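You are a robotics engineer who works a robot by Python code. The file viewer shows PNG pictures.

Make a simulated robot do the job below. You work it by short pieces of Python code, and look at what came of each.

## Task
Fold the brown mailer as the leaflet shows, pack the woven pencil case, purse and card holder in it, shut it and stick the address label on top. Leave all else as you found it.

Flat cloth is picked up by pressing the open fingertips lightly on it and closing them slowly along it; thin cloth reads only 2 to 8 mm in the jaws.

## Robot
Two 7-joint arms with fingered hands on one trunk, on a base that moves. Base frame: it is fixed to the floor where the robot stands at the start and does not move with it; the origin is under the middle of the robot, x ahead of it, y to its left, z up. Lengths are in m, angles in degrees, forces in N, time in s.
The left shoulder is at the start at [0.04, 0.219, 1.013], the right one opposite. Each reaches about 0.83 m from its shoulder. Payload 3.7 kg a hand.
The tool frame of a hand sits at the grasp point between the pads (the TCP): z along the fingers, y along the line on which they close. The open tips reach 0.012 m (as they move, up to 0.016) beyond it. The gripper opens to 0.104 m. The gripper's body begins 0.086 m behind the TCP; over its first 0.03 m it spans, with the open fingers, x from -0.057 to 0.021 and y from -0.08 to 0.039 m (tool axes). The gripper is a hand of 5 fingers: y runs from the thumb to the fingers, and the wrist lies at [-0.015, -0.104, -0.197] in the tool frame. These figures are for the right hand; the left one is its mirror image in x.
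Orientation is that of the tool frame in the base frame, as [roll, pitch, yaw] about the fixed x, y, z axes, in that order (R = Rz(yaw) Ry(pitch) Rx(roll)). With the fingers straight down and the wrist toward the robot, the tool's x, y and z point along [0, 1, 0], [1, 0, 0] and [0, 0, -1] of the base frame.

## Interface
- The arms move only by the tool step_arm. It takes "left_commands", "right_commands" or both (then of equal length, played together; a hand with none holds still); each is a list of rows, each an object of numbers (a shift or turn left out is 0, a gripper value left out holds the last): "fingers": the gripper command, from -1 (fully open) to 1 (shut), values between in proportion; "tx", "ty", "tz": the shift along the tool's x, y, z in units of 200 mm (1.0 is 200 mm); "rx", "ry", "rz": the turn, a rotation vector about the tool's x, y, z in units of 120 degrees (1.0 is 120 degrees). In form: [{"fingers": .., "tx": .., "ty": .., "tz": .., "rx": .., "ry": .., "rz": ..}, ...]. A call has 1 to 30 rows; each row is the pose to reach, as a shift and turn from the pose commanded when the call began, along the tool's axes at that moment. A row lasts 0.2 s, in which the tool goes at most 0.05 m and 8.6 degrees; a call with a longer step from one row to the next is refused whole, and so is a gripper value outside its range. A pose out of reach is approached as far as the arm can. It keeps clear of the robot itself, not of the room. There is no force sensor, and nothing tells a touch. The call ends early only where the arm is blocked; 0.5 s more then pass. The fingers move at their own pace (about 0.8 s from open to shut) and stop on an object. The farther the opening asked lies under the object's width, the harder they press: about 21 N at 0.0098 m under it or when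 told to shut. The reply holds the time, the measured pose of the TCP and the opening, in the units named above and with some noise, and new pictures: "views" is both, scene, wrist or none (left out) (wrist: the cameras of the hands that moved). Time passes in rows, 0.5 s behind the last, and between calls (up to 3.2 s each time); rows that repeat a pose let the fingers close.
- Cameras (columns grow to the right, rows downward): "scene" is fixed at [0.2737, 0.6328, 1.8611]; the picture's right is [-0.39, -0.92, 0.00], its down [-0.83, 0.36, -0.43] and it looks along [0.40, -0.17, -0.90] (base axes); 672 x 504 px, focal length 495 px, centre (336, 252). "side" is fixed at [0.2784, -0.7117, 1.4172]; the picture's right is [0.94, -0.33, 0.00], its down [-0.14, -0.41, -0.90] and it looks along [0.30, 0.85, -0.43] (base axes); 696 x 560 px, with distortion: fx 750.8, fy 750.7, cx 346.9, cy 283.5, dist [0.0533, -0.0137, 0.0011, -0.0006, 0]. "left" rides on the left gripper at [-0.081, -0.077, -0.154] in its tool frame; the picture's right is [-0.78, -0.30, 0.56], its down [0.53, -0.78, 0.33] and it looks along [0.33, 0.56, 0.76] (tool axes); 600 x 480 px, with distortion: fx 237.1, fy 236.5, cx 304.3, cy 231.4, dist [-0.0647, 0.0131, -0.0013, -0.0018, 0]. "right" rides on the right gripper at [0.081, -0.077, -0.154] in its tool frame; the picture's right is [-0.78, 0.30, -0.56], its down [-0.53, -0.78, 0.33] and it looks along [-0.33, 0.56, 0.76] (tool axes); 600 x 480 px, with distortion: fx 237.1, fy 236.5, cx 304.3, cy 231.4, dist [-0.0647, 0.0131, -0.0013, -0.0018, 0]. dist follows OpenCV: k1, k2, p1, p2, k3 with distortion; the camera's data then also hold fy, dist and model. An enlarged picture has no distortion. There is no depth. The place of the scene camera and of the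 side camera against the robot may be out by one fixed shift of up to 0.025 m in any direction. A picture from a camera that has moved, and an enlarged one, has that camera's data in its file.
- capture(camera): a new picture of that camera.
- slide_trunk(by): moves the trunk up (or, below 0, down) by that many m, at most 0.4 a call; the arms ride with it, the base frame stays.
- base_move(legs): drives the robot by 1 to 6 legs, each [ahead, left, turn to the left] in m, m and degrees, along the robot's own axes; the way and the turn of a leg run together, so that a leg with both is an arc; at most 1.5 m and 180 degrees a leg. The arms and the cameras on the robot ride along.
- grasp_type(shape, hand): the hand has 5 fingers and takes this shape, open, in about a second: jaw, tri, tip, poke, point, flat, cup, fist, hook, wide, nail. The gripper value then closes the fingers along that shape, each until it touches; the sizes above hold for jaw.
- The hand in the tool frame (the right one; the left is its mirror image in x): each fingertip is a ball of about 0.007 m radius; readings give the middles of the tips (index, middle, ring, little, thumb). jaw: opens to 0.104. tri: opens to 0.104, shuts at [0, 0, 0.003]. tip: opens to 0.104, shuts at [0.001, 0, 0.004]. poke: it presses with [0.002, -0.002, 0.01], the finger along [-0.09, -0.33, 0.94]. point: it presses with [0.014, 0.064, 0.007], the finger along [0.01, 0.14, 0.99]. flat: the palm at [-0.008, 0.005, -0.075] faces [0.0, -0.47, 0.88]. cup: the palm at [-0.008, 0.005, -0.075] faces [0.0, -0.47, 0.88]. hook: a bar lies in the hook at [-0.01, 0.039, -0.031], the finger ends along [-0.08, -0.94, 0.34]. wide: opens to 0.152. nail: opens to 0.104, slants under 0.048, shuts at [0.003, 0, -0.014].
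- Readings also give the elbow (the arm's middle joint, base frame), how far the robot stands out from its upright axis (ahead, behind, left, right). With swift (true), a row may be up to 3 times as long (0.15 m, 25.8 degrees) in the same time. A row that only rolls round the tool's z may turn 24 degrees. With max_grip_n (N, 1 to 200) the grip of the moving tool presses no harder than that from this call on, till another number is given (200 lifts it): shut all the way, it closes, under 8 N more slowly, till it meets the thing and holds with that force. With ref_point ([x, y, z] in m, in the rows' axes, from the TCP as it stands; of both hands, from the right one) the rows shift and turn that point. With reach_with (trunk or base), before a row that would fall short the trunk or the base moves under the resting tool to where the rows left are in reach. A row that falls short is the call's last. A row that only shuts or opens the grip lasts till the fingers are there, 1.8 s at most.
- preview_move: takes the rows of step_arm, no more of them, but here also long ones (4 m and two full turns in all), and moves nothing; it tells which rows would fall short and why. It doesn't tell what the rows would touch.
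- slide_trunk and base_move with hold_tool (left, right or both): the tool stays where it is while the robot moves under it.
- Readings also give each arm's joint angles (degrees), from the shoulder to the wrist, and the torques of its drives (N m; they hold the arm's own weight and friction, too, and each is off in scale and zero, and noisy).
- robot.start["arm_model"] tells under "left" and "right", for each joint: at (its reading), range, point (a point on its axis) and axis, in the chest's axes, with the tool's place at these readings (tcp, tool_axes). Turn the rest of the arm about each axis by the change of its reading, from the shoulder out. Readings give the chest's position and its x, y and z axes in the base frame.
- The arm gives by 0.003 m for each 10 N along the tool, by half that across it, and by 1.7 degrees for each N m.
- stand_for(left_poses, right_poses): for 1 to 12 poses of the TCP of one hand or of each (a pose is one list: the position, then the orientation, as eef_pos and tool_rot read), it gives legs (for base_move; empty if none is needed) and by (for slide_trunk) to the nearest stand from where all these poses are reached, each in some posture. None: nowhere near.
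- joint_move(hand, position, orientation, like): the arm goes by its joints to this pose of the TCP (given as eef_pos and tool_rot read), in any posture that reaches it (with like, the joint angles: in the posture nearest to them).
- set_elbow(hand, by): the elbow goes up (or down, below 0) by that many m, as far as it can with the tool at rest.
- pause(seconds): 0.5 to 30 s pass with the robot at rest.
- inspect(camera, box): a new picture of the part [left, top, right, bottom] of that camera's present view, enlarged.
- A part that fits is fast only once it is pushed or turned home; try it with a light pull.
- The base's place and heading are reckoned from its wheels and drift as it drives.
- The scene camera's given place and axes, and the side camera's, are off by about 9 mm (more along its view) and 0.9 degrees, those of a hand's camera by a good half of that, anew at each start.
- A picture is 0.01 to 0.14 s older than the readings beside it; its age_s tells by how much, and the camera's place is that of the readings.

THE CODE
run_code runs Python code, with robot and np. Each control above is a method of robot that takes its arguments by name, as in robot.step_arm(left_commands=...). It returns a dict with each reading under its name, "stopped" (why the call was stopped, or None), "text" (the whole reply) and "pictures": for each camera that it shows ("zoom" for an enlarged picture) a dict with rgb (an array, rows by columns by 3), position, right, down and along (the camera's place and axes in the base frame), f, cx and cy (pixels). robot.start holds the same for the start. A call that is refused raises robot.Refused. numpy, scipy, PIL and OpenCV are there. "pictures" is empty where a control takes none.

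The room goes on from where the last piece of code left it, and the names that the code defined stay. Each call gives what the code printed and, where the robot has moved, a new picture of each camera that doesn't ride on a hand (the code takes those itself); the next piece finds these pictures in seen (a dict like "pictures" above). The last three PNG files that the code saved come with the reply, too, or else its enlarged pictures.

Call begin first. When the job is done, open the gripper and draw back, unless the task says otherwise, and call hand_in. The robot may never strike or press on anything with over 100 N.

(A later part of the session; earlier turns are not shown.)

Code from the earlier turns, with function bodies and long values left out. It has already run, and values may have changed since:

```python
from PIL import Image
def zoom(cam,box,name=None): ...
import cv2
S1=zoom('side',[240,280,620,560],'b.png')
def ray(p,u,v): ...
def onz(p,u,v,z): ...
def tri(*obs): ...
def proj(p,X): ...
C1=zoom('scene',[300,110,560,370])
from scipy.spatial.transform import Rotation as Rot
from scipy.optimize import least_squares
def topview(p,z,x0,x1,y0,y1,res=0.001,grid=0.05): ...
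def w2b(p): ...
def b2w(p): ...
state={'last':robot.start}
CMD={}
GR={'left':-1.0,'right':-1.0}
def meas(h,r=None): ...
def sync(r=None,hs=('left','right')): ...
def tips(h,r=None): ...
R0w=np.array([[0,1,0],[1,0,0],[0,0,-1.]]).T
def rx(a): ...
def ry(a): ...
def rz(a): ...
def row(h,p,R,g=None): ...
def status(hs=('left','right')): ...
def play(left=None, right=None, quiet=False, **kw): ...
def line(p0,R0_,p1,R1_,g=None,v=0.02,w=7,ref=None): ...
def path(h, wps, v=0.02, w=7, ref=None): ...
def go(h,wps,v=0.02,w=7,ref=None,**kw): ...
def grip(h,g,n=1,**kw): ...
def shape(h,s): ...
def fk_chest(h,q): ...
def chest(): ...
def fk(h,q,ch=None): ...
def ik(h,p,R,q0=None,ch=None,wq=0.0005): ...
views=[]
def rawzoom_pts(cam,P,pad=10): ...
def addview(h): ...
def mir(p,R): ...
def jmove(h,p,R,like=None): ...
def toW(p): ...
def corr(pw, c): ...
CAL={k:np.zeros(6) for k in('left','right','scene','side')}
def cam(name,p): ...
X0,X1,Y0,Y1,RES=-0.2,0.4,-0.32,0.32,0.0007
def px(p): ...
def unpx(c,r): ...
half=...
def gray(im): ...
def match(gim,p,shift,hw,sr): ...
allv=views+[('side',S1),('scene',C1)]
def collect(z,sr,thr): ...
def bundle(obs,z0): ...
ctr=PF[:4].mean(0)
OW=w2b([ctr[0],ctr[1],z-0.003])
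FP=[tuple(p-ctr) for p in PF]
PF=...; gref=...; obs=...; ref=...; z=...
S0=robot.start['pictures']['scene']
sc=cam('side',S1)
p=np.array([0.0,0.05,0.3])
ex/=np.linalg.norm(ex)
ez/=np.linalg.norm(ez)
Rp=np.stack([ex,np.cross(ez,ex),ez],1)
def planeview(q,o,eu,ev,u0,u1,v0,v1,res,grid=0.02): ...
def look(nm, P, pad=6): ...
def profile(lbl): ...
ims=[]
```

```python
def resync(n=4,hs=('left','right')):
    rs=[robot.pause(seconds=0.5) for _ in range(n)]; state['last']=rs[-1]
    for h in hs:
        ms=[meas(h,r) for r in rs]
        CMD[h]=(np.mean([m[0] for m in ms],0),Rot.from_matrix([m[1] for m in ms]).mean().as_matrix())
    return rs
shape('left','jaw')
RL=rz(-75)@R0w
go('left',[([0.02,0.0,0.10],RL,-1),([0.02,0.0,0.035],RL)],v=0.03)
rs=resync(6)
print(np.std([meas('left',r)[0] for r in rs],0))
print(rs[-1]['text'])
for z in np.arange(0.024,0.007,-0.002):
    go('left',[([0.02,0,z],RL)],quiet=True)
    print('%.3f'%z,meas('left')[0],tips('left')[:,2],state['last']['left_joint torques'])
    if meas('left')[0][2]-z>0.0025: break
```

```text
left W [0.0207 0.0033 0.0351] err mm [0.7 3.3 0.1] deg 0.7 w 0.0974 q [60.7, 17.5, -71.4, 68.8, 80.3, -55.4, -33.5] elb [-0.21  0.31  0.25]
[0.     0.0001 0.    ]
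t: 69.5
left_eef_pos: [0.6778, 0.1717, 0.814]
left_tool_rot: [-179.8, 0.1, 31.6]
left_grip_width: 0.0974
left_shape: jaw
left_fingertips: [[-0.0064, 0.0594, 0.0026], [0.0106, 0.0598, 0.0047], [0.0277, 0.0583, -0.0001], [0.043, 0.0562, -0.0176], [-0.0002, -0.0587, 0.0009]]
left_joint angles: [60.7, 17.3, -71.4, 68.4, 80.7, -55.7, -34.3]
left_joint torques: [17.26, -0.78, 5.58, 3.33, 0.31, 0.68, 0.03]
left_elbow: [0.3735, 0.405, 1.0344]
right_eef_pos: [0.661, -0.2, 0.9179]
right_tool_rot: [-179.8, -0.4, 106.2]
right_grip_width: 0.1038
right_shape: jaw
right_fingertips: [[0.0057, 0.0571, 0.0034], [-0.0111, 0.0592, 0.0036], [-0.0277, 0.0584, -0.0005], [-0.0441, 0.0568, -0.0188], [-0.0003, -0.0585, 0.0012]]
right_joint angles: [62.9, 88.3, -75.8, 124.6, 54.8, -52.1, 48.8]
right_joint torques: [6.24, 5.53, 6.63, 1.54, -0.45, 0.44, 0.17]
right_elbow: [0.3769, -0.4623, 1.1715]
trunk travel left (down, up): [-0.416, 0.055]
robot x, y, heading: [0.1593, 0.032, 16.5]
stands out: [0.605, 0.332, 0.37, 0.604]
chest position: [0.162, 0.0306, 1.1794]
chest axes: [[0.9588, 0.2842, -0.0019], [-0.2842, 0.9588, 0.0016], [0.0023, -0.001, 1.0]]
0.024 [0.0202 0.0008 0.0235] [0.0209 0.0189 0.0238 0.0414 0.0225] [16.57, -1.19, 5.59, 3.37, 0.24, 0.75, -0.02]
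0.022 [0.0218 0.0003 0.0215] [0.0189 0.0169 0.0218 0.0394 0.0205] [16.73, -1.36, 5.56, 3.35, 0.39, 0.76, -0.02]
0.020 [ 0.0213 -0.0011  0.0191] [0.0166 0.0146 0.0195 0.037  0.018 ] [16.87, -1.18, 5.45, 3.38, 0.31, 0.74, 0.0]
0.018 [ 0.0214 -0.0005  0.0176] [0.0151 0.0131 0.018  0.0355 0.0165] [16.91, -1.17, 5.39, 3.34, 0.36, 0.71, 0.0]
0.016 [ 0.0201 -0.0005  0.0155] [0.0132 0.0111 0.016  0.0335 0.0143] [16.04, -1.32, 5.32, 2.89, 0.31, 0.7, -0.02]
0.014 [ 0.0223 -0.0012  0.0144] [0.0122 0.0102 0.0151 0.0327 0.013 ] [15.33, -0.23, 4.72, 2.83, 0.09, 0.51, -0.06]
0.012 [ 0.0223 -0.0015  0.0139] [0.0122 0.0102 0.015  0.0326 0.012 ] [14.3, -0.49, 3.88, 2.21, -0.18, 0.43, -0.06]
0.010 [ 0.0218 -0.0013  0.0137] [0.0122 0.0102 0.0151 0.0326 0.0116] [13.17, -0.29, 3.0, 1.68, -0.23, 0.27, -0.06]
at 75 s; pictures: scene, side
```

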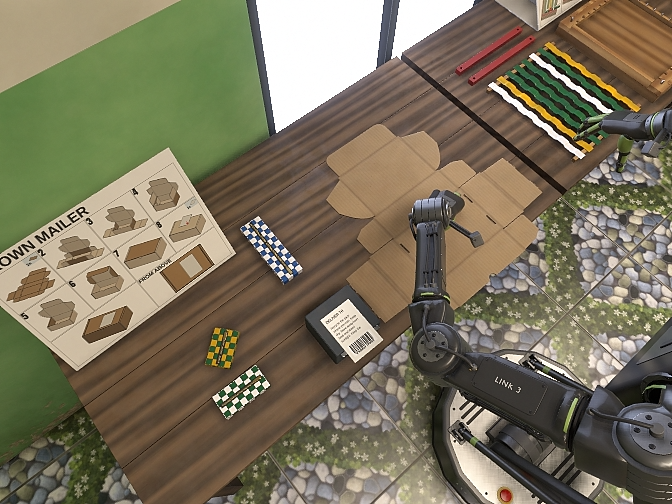

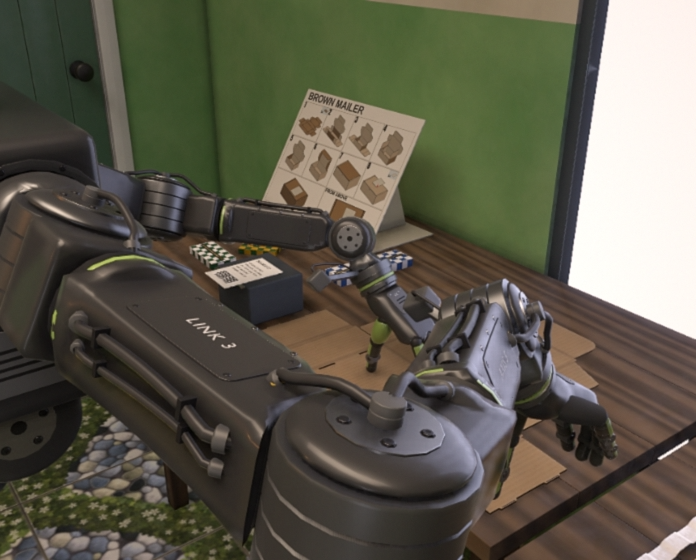

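```python
def preview(left=None,right=None):
    a={}
    for h,l in(('left',left),('right',right)):
        if l:
            if len(l)>30: l=[l[i] for i in np.unique(np.linspace(0,len(l)-1,30).astype(int))]
            a[h+'_commands']=[row(h,*x) for x in l]
    r=robot.preview_move(**a); print(r['text']); return r
def jac(h,q):
    p0,R0_,_=fk(h,q); J=[]
    for i in range(7):
        q2=np.array(q,float); q2[i]+=0.1; p,R,_=fk(h,q2)
        J.append(np.r_[p-p0,Rot.from_matrix(R@R0_.T).as_rotvec()]/np.radians(0.1))
    return np.array(J).T
shape('right','flat')
TIPF=np.array([-0.0106,0.0999,-0.0142])
RF=rz(25)@ry(-32)@R0w
pp=path('right',[([-0.17,-0.30,0.12],RF),([-0.19,-0.1,0.03],RF),([-0.18,-0.03,-0.025],RF),([-0.132,-0.03,-0.025],RF)],v=0.03,ref=TIPF)
preview(right=pp)
q,e,a=ik('right',pp[-1][0],pp[-1][1]); print(q,e,a,fk('right',q)[2])
print(pp[-1][0]+np.array(state['last']['right_fingertips'])@RF.T)
```

```text
every row is in reach
right fingertips at the last pose, as now bent (base frame): [[0.519, 0.105, 0.75], [0.542, 0.097, 0.758], [0.55, 0.073, 0.757], [0.544, 0.041, 0.751], [0.465, 0.099, 0.756]]
[  24.8875   41.5914 -102.6114  107.1946  -61.585   -60.3993  109.347 ] 9.12067143740306e-07 0.0025988866803296888 [[-0.4764 -0.1382  0.3992]
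 [-0.4763 -0.2067  0.399 ]
 [-0.4464 -0.2697  0.3342]
 [-0.375  -0.402   0.1695]
 [-0.3707 -0.3265  0.1107]
 [-0.3751 -0.1483  0.022 ]
 [-0.3286 -0.1266  0.0022]]
[[-0.1494 -0.0139 -0.0265]
 [-0.1304 -0.0301 -0.0219]
 [-0.13   -0.053  -0.0242]
 [-0.1443 -0.0817 -0.0254]
 [-0.2075 -0.0025 -0.0234]]
at 78 s; pictures: scene, side
```

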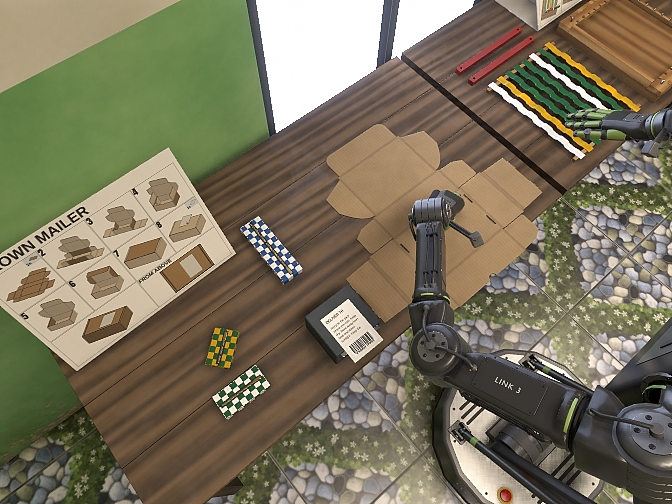

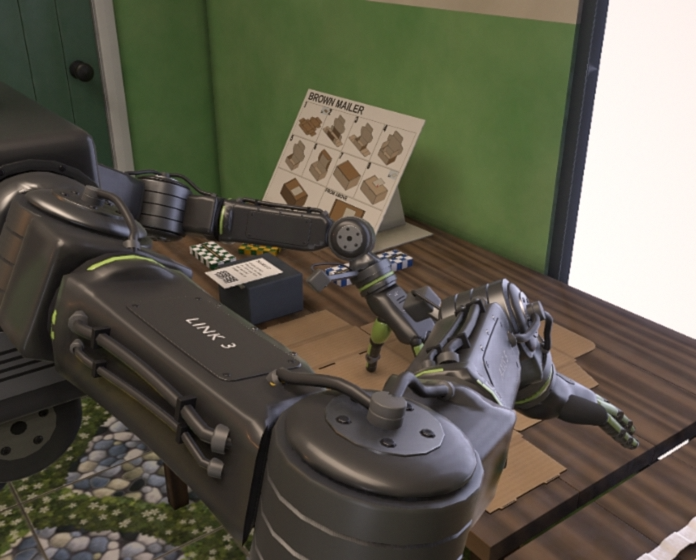

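```python
play(right=pp); status(['left'])
def shots(names=('left','right'),fn='a.png'):
    P={n:cam(n,robot.capture(camera=n)['pictures'][n]) for n in names}
    Image.fromarray(np.hstack([P[n]['rgb'][:480] for n in names])).save(fn); return P
P=shots()
print(tips('right'))
```

```text
right W [-0.2064 -0.0554 -0.0913] err mm [ 0.  -2.4 -1.4] deg 0.4 w 0.0 q [-25.5, 23.9, -33.5, 106.9, 112.5, 13.9, -104.1] elb [-0.59 -0.32  0.13]
left W [ 0.0229 -0.0012  0.0132] err mm [ 2.9 -1.2  3.2] deg 1.3 w 0.0984 q [58.7, 16.0, -71.5, 65.3, 81.1, -52.4, -37.6] elb [-0.21  0.3   0.24]
[[-0.1497 -0.0165 -0.0242]
 [-0.1297 -0.0311 -0.0187]
 [-0.1296 -0.0558 -0.0192]
 [-0.144  -0.0852 -0.0263]
 [-0.2021 -0.0081 -0.0213]]
at 88 s; pictures: scene, side, a.png
```

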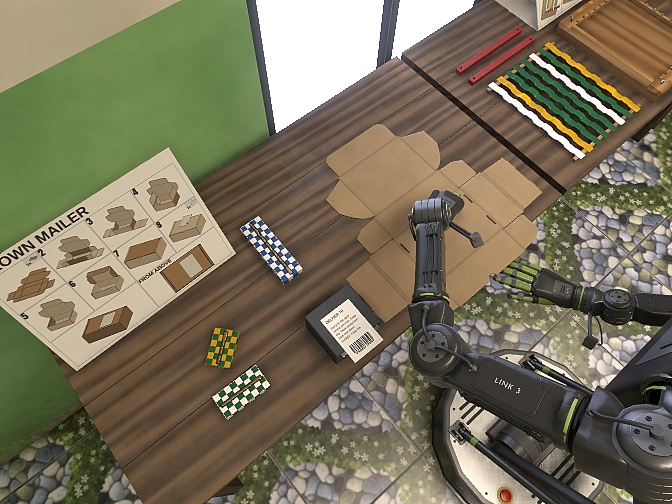

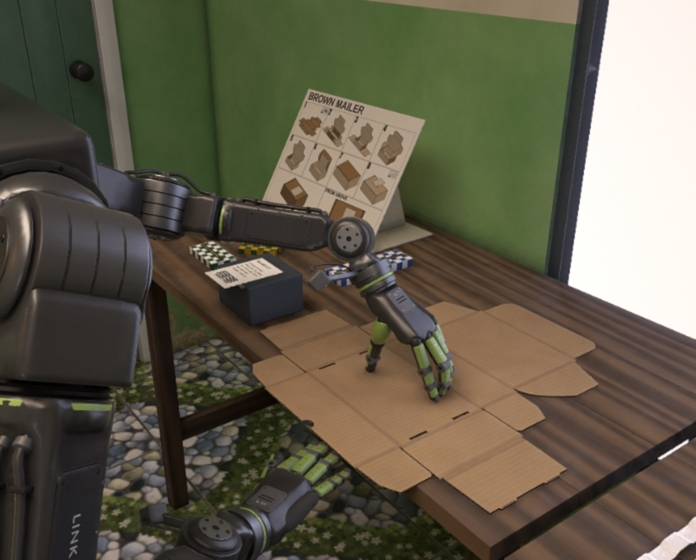

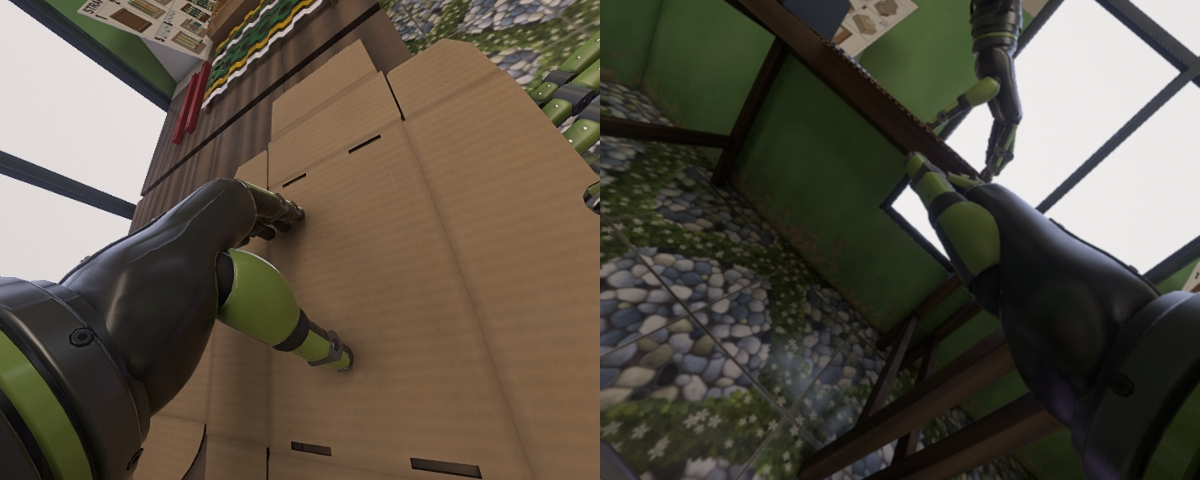

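```python
TIPF=np.array(state['last']['right_fingertips'][1]); print(TIPF)
def fw(th,r=0.055,off=0.0095,y=-0.03):
    t=np.radians(th); return np.array([-0.075-r*np.cos(t)-off*np.sin(t),y,0.0015+r*np.sin(t)-off*np.cos(t)])
t0=np.array(state['last']['right_joint torques'])
go('right',[(fw(a),RF) for a in range(0,46,5)],ref=TIPF,v=0.008)
print(tips('right')[1],np.array(state['last']['right_joint torques'])-t0)
BOX=[[x,y,z] for x in(-0.15,0.15) for y in(-0.2,0.2) for z in(0,0.08)]
A=look('side',BOX)
go('right',[(fw(a),RF) for a in range(50,96,5)],ref=TIPF,v=0.008)
print(tips('right')[1],np.array(state['last']['right_joint torques'])-t0)
B=look('side',BOX)
go('right',[(fw(95)+[-0.07,0,0],RF)],ref=TIPF,v=0.008)
C=look('side',BOX)
for n,q in zip('abc',(A,B,C)): Image.fromarray(q['rgb']).save(n+'.png')
```

```text
[-0.0105  0.1061 -0.0194]
right W [-0.1968 -0.0566 -0.0421] err mm [ 0.5 -2.4 -3.1] deg 0.5 w 0.0 q [-20.0, 32.8, -41.3, 117.6, 129.6, 26.0, -114.3] elb [-0.56 -0.36  0.14]
[-0.1193 -0.0321  0.0286] [ 3.72  0.18  2.05  2.03 -0.73 -0.55  0.  ]
right W [-0.157  -0.0552 -0.0176] err mm [-0.6 -1.1 -2.1] deg 0.4 w 0.0 q [-10.4, 35.2, -44.5, 119.0, 141.7, 30.8, -120.1] elb [-0.51 -0.37  0.13]
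[-0.0795 -0.0308  0.0642] [ 4.45  0.2   3.28  0.04 -0.57 -0.35  0.13]
right W [-0.2248 -0.0568 -0.017 ] err mm [ 1.5 -2.7 -1.5] deg 0.4 w 0.0 q [-25.0, 34.9, -41.7, 124.5, 127.7, 29.1, -115.4] elb [-0.58 -0.38  0.15]
at 97 s; pictures: scene, side, a.png, b.png, c.png
```

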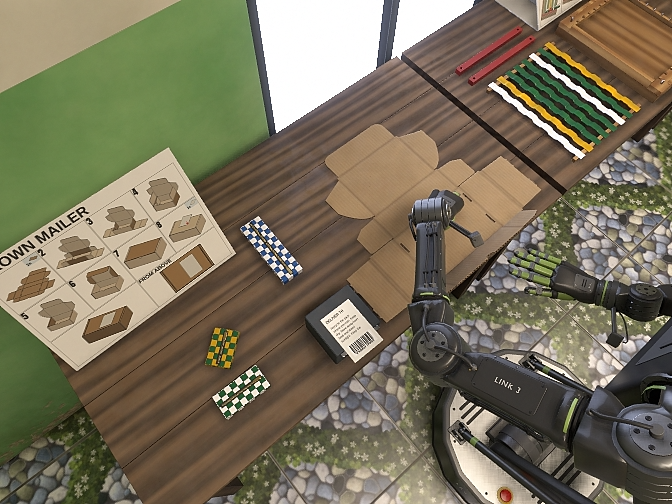

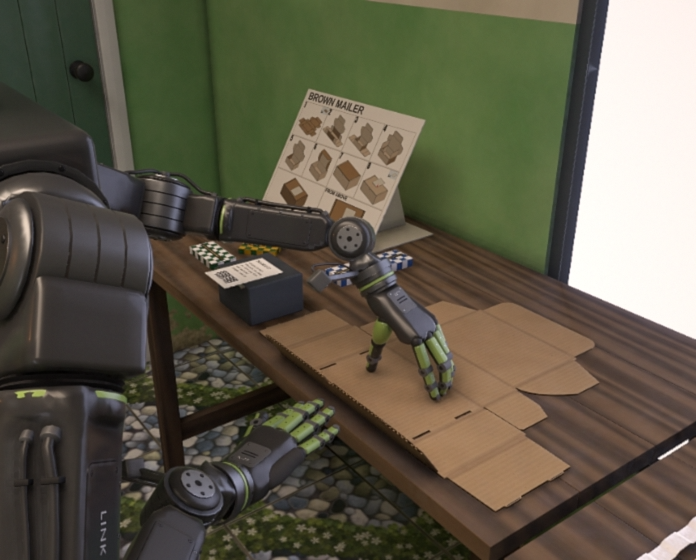

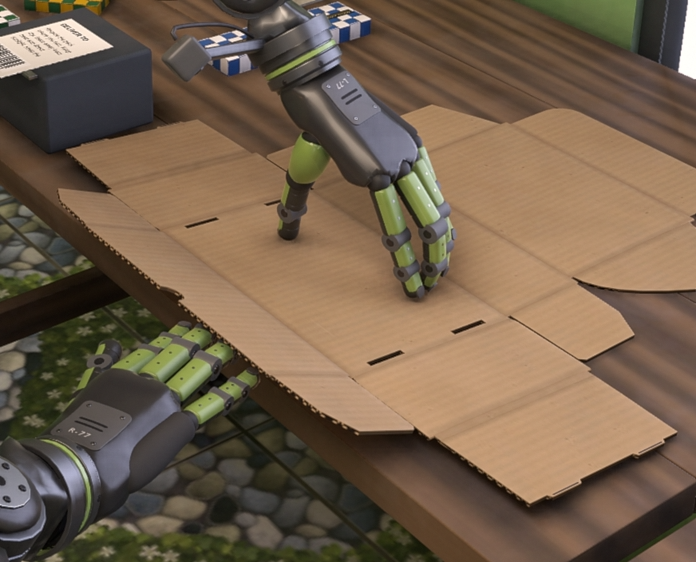

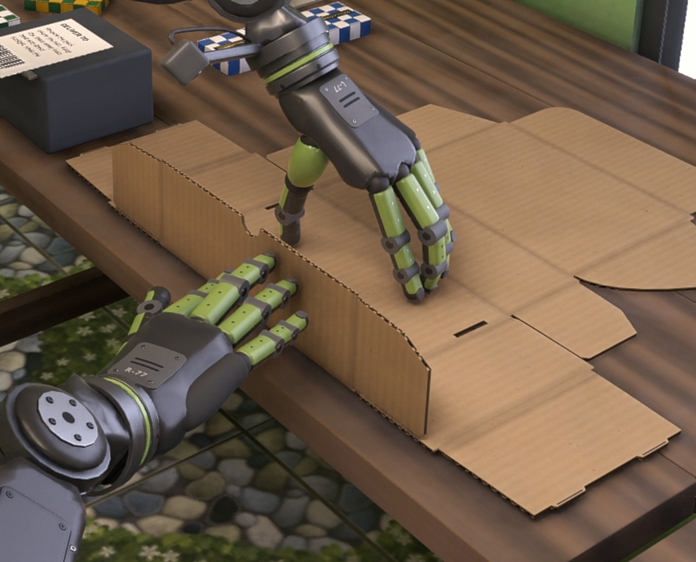

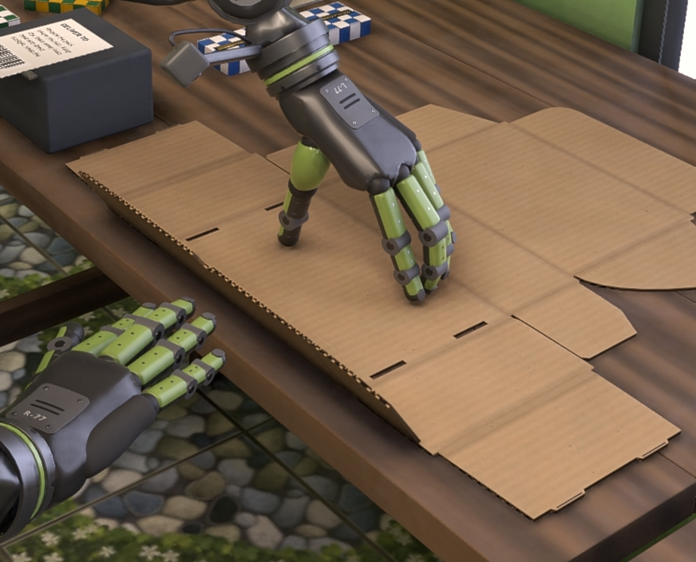

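```python
Image.fromarray(topview(cam('left',views[6][1]),0.0028,-0.16,0.16,0.08,0.29,0.0003,grid=0.01*2)).save('a.png')
Image.fromarray(topview(cam('scene',C1),0.0028,0.13,0.375,-0.19,0.02,0.0003,grid=0.02)).save('b.png')
```

```text
at 97 s; pictures: a.png, b.png
```

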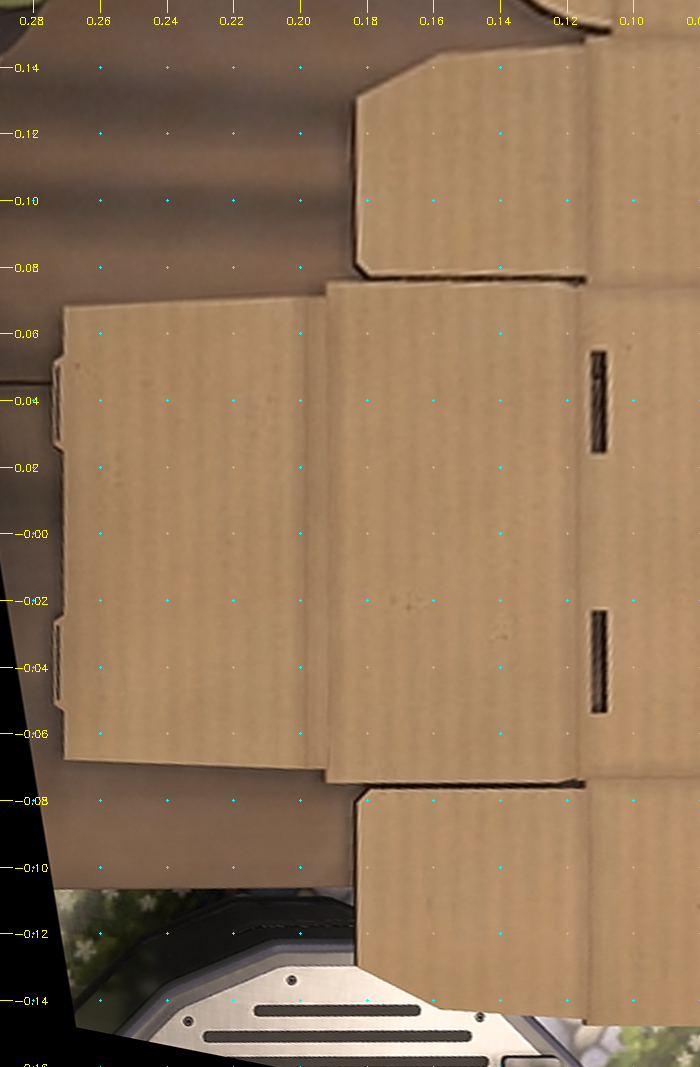

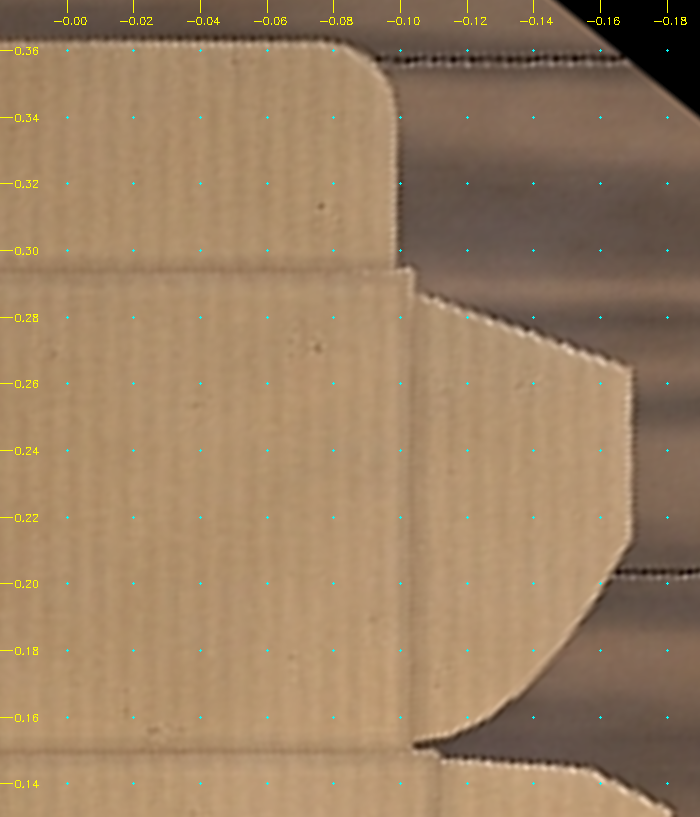

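```python
HZ=0.0015
PAN={}  # name:(parent, hinge point, axis, outline)
PAN['base']=(None,None,None,[(-0.074,-0.116),(-0.074,0.116),(0.074,0.116),(0.074,-0.116)])
PAN['F']=('base',(-0.074,0),(0,1,0),[(-0.074,-0.113),(-0.1475,-0.113),(-0.1475,-0.01),(-0.138,0),(-0.1475,0.01),(-0.1475,0.113),(-0.074,0.113)])
PAN['B']=('base',(0.074,0),(0,-1,0),[(0.074,-0.113),(0.149,-0.113),(0.149,0.113),(0.074,0.113)])
PAN['lid']=('B',(0.149,0),(0,-1,0),[(0.149,-0.104),(0.294,-0.104),(0.294,0.104),(0.149,0.104)])
PAN['T']=('lid',(0.294,0),(0,-1,0),[(0.294,-0.099),(0.345,-0.099),(0.357,-0.093),(0.363,-0.08),(0.363,0.08),(0.357,0.093),(0.345,0.099),(0.294,0.099)])
for sn,s in(('L',1),('R',-1)):
    ax=(s,0,0)
    ear=[(0.077,0.113),(0.077,0.178),(0.081,0.182),(0.130,0.182),(0.1435,0.158),(0.146,0.113)]
    PAN['eF'+sn]=('F',(0,0.113*s),ax,[(-x,y*s) for x,y in ear])
    PAN['eB'+sn]=('B',(0,0.113*s),ax,[(x,y*s) for x,y in ear])
    PAN['S'+sn]=('base',(0,0.116*s),ax,[(x,y*s) for x,y in[(-0.075,0.116),(-0.075,0.191),(0.075,0.191),(0.075,0.116)]])
    PAN['st'+sn]=('S'+sn,(0,0.191*s),ax,[(x,y*s) for x,y in[(-0.071,0.191),(-0.071,0.198),(0.071,0.198),(0.071,0.191)]])
    PAN['I'+sn]=('st'+sn,(0,0.198*s),ax,[(x,y*s) for x,y in[(-0.071,0.198),(-0.068,0.270),(-0.053,0.270),(-0.051,0.273),(-0.026,0.273),(-0.024,0.270),(0.024,0.270),(0.026,0.273),(0.051,0.273),(0.053,0.270),(0.068,0.270),(0.071,0.198)]])
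    PAN['D'+sn]=('lid',(0,0.104*s),ax,[(x,y*s) for x,y in[(0.152,0.104),(0.156,0.121),(0.168,0.139),(0.189,0.156),(0.213,0.170),(0.264,0.170),(0.287,0.104)]])
ST={k:0.0 for k in PAN if k!='base'}; ST.update(x=0.0,y=0.0,yaw=0.0)
def xf(name,st=None):
    st=st or ST
    par,hp,ax,_=PAN[name]
    if par is None: return rz(st['yaw']),np.array([st['x'],st['y'],0])
    Rp,tp=xf(par,st); h=np.array([hp[0],hp[1],HZ]); R=Rot.from_rotvec(np.array(ax)*np.radians(st[name])).as_matrix()
    return Rp@R, Rp@(h-R@h)+tp
def P3(name,x,y,off=0.0,st=None):
    R,t=xf(name,st); return R@np.array([x,y,HZ+off])+t
def outline(name,st=None,off=0):
    R,t=xf(name,st); o=np.array(PAN[name][3]); return np.c_[o,np.full(len(o),HZ+off)]@R.T+t
def overlay(q,st=None,names=None,marks=()):
    im=np.ascontiguousarray(q['rgb']).copy()
    for n in names or PAN:
        o=outline(n,st); o=np.vstack([o,o[:1]])
        d=np.vstack([np.linspace(a,b,6) for a,b in zip(o[:-1],o[1:])])
        if ((d-q['position'])@q['along']).min()<0.02: continue
        cv2.polylines(im,[(proj(q,d)*16).astype(np.int32)],False,(0,255,255),1,cv2.LINE_AA,4)
    for s in(1,-1):
        for sx in(1,-1):
            d=np.array([P3('base',sx*x,s*0.1095,0.0015,st) for x in(0.024,0.054)])
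            if ((d-q['position'])@q['along']).min()>0.02: cv2.polylines(im,[(proj(q,d)*16).astype(np.int32)],False,(255,0,255),1,cv2.LINE_AA,4)
    for m in marks: cv2.circle(im,tuple(int(x) for x in proj(q,m)[0]),3,(255,0,0),-1)
    return im
def fit(obs,free,apply=True):
    # obs: (picture, panel, x, y, u, v)
    def mk(x): s=dict(ST); s.update({k:(v/1000 if k in('x','y') else v) for k,v in zip(free,x)}); return s
    x0=np.array([ST[k]*(1000 if k in('x','y') else 1) for k in free])
    def f(x):
        s=mk(x); return np.r_[np.concatenate([proj(q,P3(n,a,b,0.0007,s))[0]-(u,v) for q,n,a,b,u,v in obs]),(x-x0)*0.01]
    r=least_squares(f,x0); s=mk(r.x)
    print({k:round(float(s[k]),4) for k in free},'res',np.round(f(r.x)[:2*len(obs)],1))
    if apply: ST.update(s)
    return s
def save(*ims):
    for n,im in zip('abc',ims): Image.fromarray(im).save(n+'.png')
fit([(C,'base',-0.039,-0.1095,388,369),(C,'base',0.039,-0.1095,470,329),(C,'base',-0.039,0.1095,203,234),(C,'IR',-0.068,-0.27,533,516),(C,'IR',0.068,-0.27,681,429),(C,'IL',-0.068,0.27,66,164)],['x','y','yaw'])
ST['F']=55; s2=dict(ST); s2['F']=95
save(overlay(C),overlay(B,s2))
```

```text
{'x': 0.0045, 'y': 0.0004, 'yaw': 1.0221} res [ 0.7 -0.8  0.6 -0.8 -0.6 -1.2  0.4  1.6 -1.   0.2 -0.1  0.3]
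at 97 s; pictures: a.png, b.png
```

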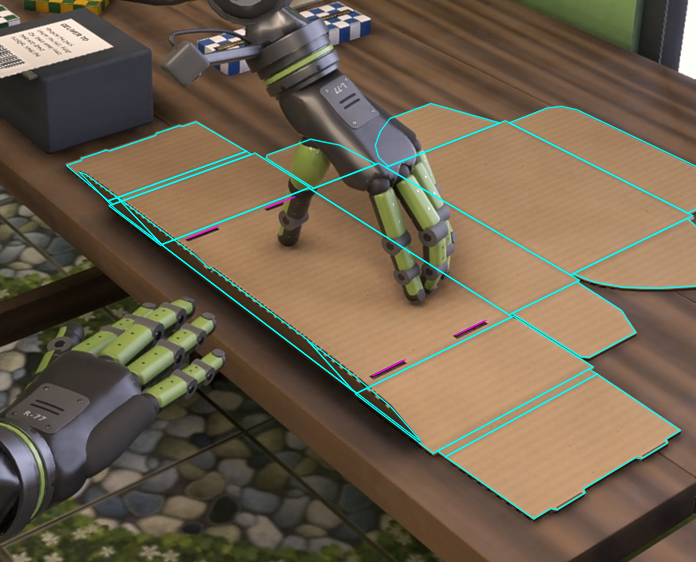

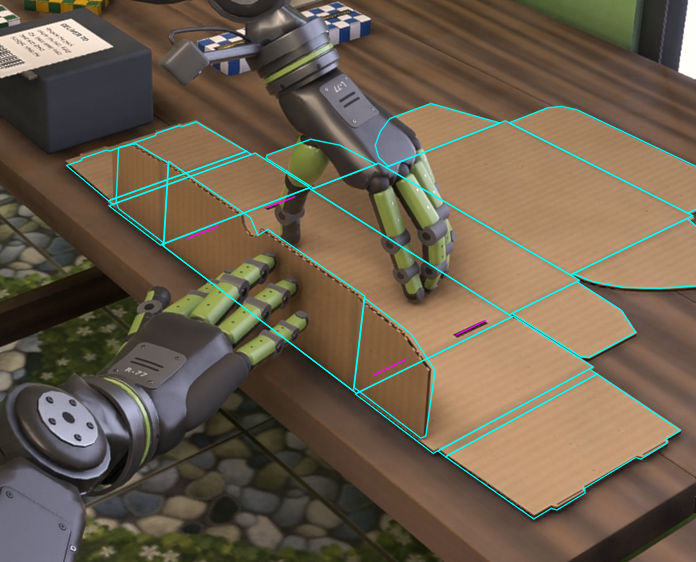

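```python
status(['left']); print(tips('left'),state['last']['left_joint torques'])
def onpan(name,ang,x,y,off,**kw):
    s=dict(ST); s[name]=ang; s.update(kw); return P3(name,x,y,off,s)
def RFp(a): return rz(25)@ry(-32+max(0,a-80)*0.5)@R0w
go('right',[(onpan('F',a,-0.132,-0.035,-0.0095),RFp(a)) for a in range(70,126,5)],ref=TIPF,v=0.008)
robot.pause(seconds=1.0)
B=look('side',BOX); print(tips('right'))
go('right',[(onpan('F',a,-0.132,-0.035,-0.0095),RFp(a)) for a in range(120,69,-10)]+[(fw(95)+[-0.07,0,0],RF)],ref=TIPF,v=0.012)
C=look('side',BOX)
ST['F']=90; s2=dict(ST); s2['F']=125
save(overlay(B,s2),overlay(C))
```

```text
left W [ 0.023  -0.0001  0.014 ] err mm [ 3.  -0.1  4. ] deg 1.6 w 0.099 q [58.8, 16.0, -71.5, 65.2, 80.9, -52.3, -37.3] elb [-0.21  0.3   0.24]
[[ 0.0329 -0.059   0.0128]
 [ 0.0498 -0.0546  0.0112]
 [ 0.0654 -0.0488  0.0157]
 [ 0.0793 -0.0422  0.0333]
 [ 0.0067  0.0569  0.0103]] [11.92, -0.56, 1.66, 1.82, -0.08, -0.93, -0.06]
right W [-0.1517 -0.0668  0.0079] err mm [-11.9   2.  -10. ] deg 9.5 w 0.0 q [30.9, 49.1, -82.5, 127.4, 163.4, 56.6, -106.9] elb [-0.36 -0.43  0.21]
[[-0.0829 -0.02    0.0585]
 [-0.0624 -0.034   0.0628]
 [-0.061  -0.0591  0.0618]
 [-0.0749 -0.0902  0.0657]
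 [-0.1344 -0.0127  0.0706]]
STOPPED None |  | 74, 1.93, 6.31, -0.82, 0.26, 0.13]
right_elbow: [0.3404, -0.3656, 0.9446]
right joints allow a turn about the tool's z of: [150.0, -110.0]
trunk travel left (down, up): [-0.416, 0.055]
robot x, y, heading: [0.1593, 0.032, 16.5]
stands out: [0.606, 0.334, 0.365, 0.498]
chest position: [0.1594, 0.0303, 1.1782]
chest axes: [[0.9587, 0.2843, -0.0006], [-0.2843, 0.9587, 0.0005], [0.0007, -0.0003, 1.0]]
right W [-0.2331 -0.051  -0.0381] err mm [ -6.8   3.1 -22.6] deg 8.9 w 0.0 q [4.7, 45.6, -83.4, 114.2, 100.4, 54.9, -73.4] elb [-0.46 -0.42  0.17]
at 105 s; pictures: scene, side, a.png, b.png
```

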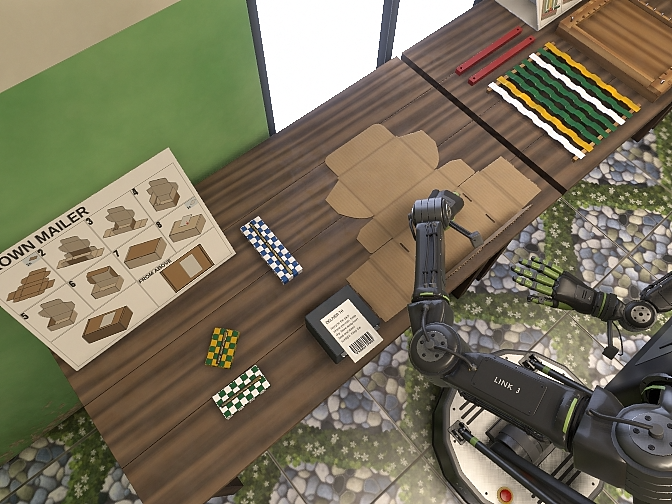

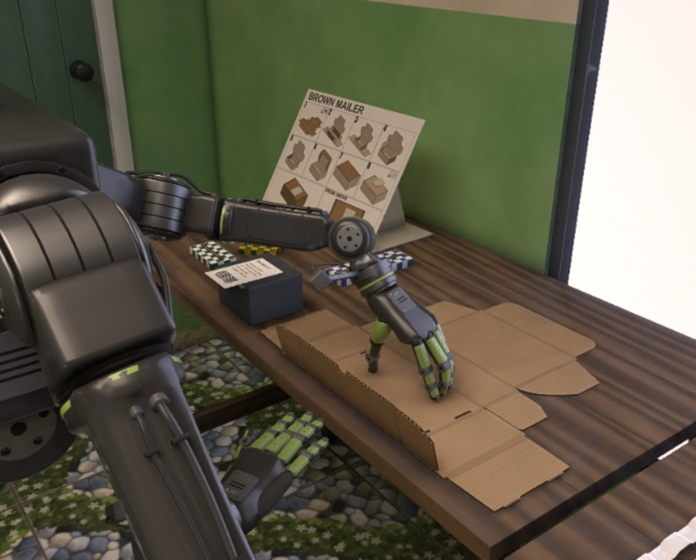

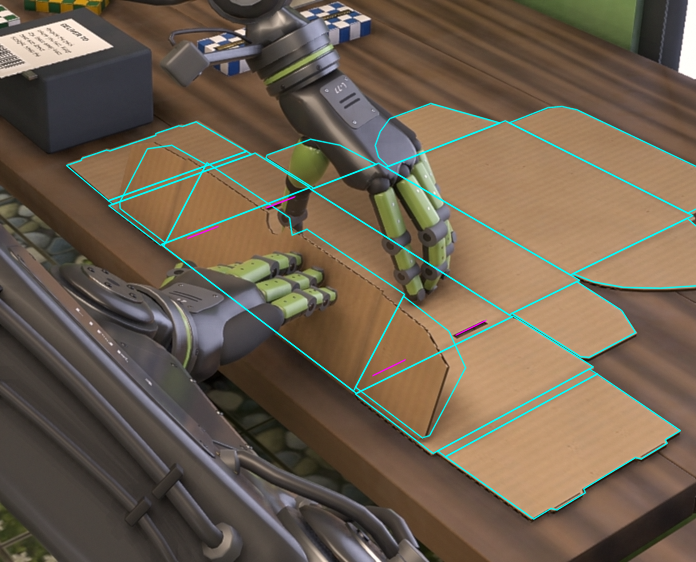

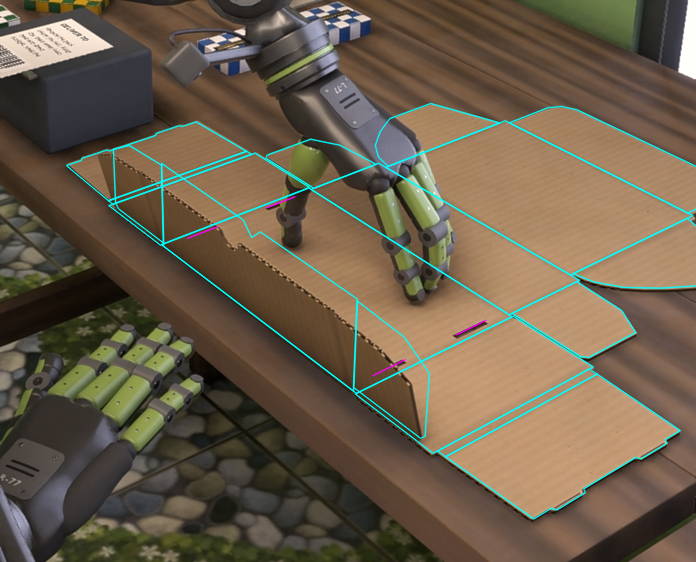

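```python
print(state['last']['text'][:1500])
STD=('t:','left_','right_','trunk travel','robot x','stands out','chest ','left joints allow','right joints allow')
def odd(r): return [l for l in r['text'].split('\n') if l.strip() and not l.startswith(STD)]
def play(left=None,right=None,quiet=False,check=True,**kw):
    T={h:list(l) for h,l in (('left',left),('right',right)) if l}
    n=max(len(l) for l in T.values())
    for h in T: T[h]+= [T[h][-1]]*(n-len(T[h]))
    i=0
    while i<n:
        j=min(n,i+30)
        for k in range(i,j):
            if any(np.degrees(Rot.from_matrix(CMD[h][1].T@T[h][k][1]).magnitude())>150 for h in T): j=k;break
        a={h+'_commands':[row(h,*x) for x in T[h][i:j]] for h in T}
        if check:
            pv=robot.preview_move(**a)
            if 'every row is in reach' not in pv['text']: raise RuntimeError('PREVIEW rows %d-%d of %d: '%(i,j,n)+pv['text'])
        r=robot.step_arm(**a,**kw); state['last']=r
        for h in T:
            CMD[h]=(np.array(T[h][j-1][0]),np.array(T[h][j-1][1]))
            for x in T[h][i:j]:
                if x[2] is not None: GR[h]=x[2]
        o=odd(r)
        if o: print('MSG',o)
        bad=r['stopped'] or any('short' in l for l in o) or any(np.linalg.norm(meas(h)[0]-CMD[h][0])>0.02 for h in T)
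        if bad:
            status(T.keys()); sync(hs=T.keys()); raise RuntimeError('STOPPED %s rows %d-%d of %d'%(r['stopped'],i,j,n))
        i=j
    if not quiet: status(T.keys())
    return True
sync(hs=['right'])
p,R=CMD['right']
go('right',[(p+[0.0,-0.1,0.08],R),(p+[0.04,-0.2,0.2],R)],v=0.03)
shape('right','point')
QN=[72,54,-48,120,62,-90,50]
jmove('right',[-0.12,-0.22,0.2],rz(20)@R0w,QN)
print(state['last']['right_fingertips'])
```

```text
t: 104.5
left_eef_pos: [0.6811, 0.1694, 0.7931]
left_tool_rot: [178.8, -0.4, 31.9]
left_grip_width: 0.0938
left_shape: jaw
left_fingertips: [[-0.0064, 0.0594, 0.0026], [0.0111, 0.0596, 0.0043], [0.0277, 0.0583, -0.0001], [0.043, 0.0562, -0.0176], [-0.0016, -0.0562, 0.0022]]
left_joint angles: [58.9, 16.0, -71.5, 65.4, 80.9, -52.5, -37.3]
left_joint torques: [11.77, 0.02, 1.69, 2.22, -0.09, -0.75, 0.01]
left_elbow: [0.3756, 0.3968, 1.0239]
right_eef_pos: [0.4498, 0.0477, 0.741]
right_tool_rot: [139.1, 0.2, 131.6]
right_grip_width: 0.0
right_shape: flat
right_fingertips: [[0.0108, 0.0933, -0.0206], [-0.0106, 0.1034, -0.015], [-0.0333, 0.0977, -0.0241], [-0.0536, 0.0749, -0.0358], [0.0407, 0.0573, -0.0471]]
right_joint angles: [4.7, 45.6, -83.4, 114.2, 100.4, 54.9, -73.4]
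right_joint torques: [2.8, 4.74, 1.93, 6.31, -0.82, 0.26, 0.13]
right_elbow: [0.3404, -0.3656, 0.9446]
right joints allow a turn about the tool's z of: [150.0, -110.0]
trunk travel left (down, up): [-0.416, 0.055]
robot x, y, heading: [0.1593, 0.032, 16.5]
stands out: [0.606, 0.334, 0.365, 0.498]
chest position: [0.1594, 0.0303, 1.1782]
chest axes: [[0.9587, 0.2843, -0.0006], [-0.2843, 0.9587, 0.0005], [0.0007, -0.0003, 1.0]]
right W [-0.1917 -0.2505  0.1604] err mm [ 1.4  0.5 -1.5] deg 0.1 w 0.0 q [13.2, 104.6, -72.8, 142.1, 98.1, 44.4, -36.0] elb [-0.48 -0.52  0.46]
right W [-0.1202 -0.2211  0.201 ] err mm [-0.2 -1.1  1. ] deg 0.4 w 0.0 q [53.1, 73.0, -49.6, 135.0, 63.0, -71.2, 40.1] elb [-0.38 -0.5   0.35]
[[0.0119, 0.0594, 0.0034], [-0.0098, -0.0071, -0.0568], [-0.0253, -0.0093, -0.0631], [-0.0374, -0.0107, -0.0665], [0.0184, 0.031, -0.0277]]
at 115 s; pictures: scene, side
```

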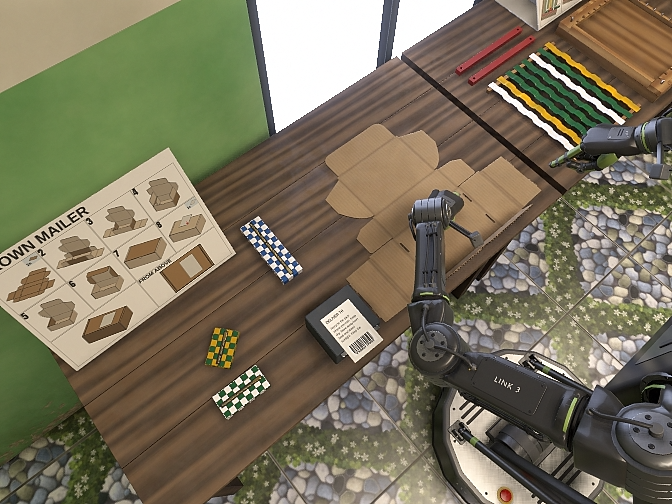

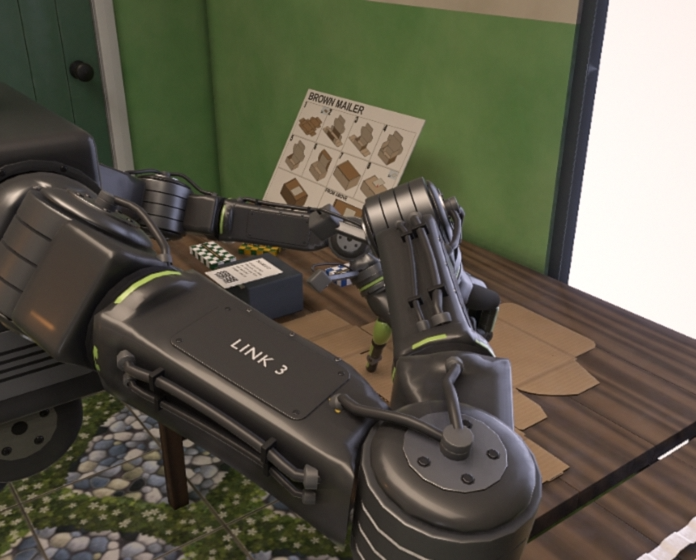

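```python
def tipref(h,i=0): return np.array(state['last'][h+'_fingertips'][i])
TP=tipref('right'); RP=rz(35)@ry(-10)@R0w
go('right',[([-0.13,-0.08,0.12],RP),(onpan('F',62,-0.132,-0.04,-0.0095),RP)],ref=TP,v=0.03)
go('right',[(onpan('F',a,-0.132,-0.04,-0.0085),RP) for a in list(range(70,121,5))+[122]],ref=TP,v=0.008)
print(tips('right')[0], onpan('F',122,-0.132,-0.04,-0.0085))
B=look('left',[[x,y,z] for x in(-0.12,0.05) for y in(-0.2,0.12) for z in(0,0.08)])
go('right',[(onpan('F',a,-0.132,-0.04,-0.0085),RP) for a in range(115,69,-10)]+[([-0.13,-0.1,0.12],RP)],ref=TP,v=0.012)
C=look('left',[[x,y,z] for x in(-0.12,0.05) for y in(-0.2,0.12) for z in(0,0.08)])
D=look('right',[[x,y,z] for x in(-0.1,0.05) for y in(-0.12,0.2) for z in(0,0.08)])
ST['F']=89; s2=dict(ST); s2['F']=122
save(overlay(B,s2),overlay(C),overlay(D))
```

```text
right W [-0.1433 -0.0848  0.0422] err mm [2.7 0.3 0.9] deg 0.3 w 0.0 q [29.3, 52.2, -64.3, 130.3, 17.8, -54.5, 43.3] elb [-0.37 -0.44  0.22]
right W [-0.0862 -0.0828  0.0482] err mm [ 0.7  1.3 -0.1] deg 0.4 w 0.0958 q [37.5, 48.6, -64.5, 120.8, 27.4, -51.6, 37.4] elb [-0.34 -0.43  0.23]
[-0.0441 -0.0359  0.0581] [-0.0453 -0.0405  0.0552]
right W [-0.1716 -0.1427  0.1126] err mm [-0.   1.  -0.5] deg 0.1 w 0.0958 q [32.3, 70.5, -58.1, 143.3, 30.6, -51.5, 43.6] elb [-0.4 -0.5  0.3]
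at 124 s; pictures: scene, side, a.png, b.png, c.png
```

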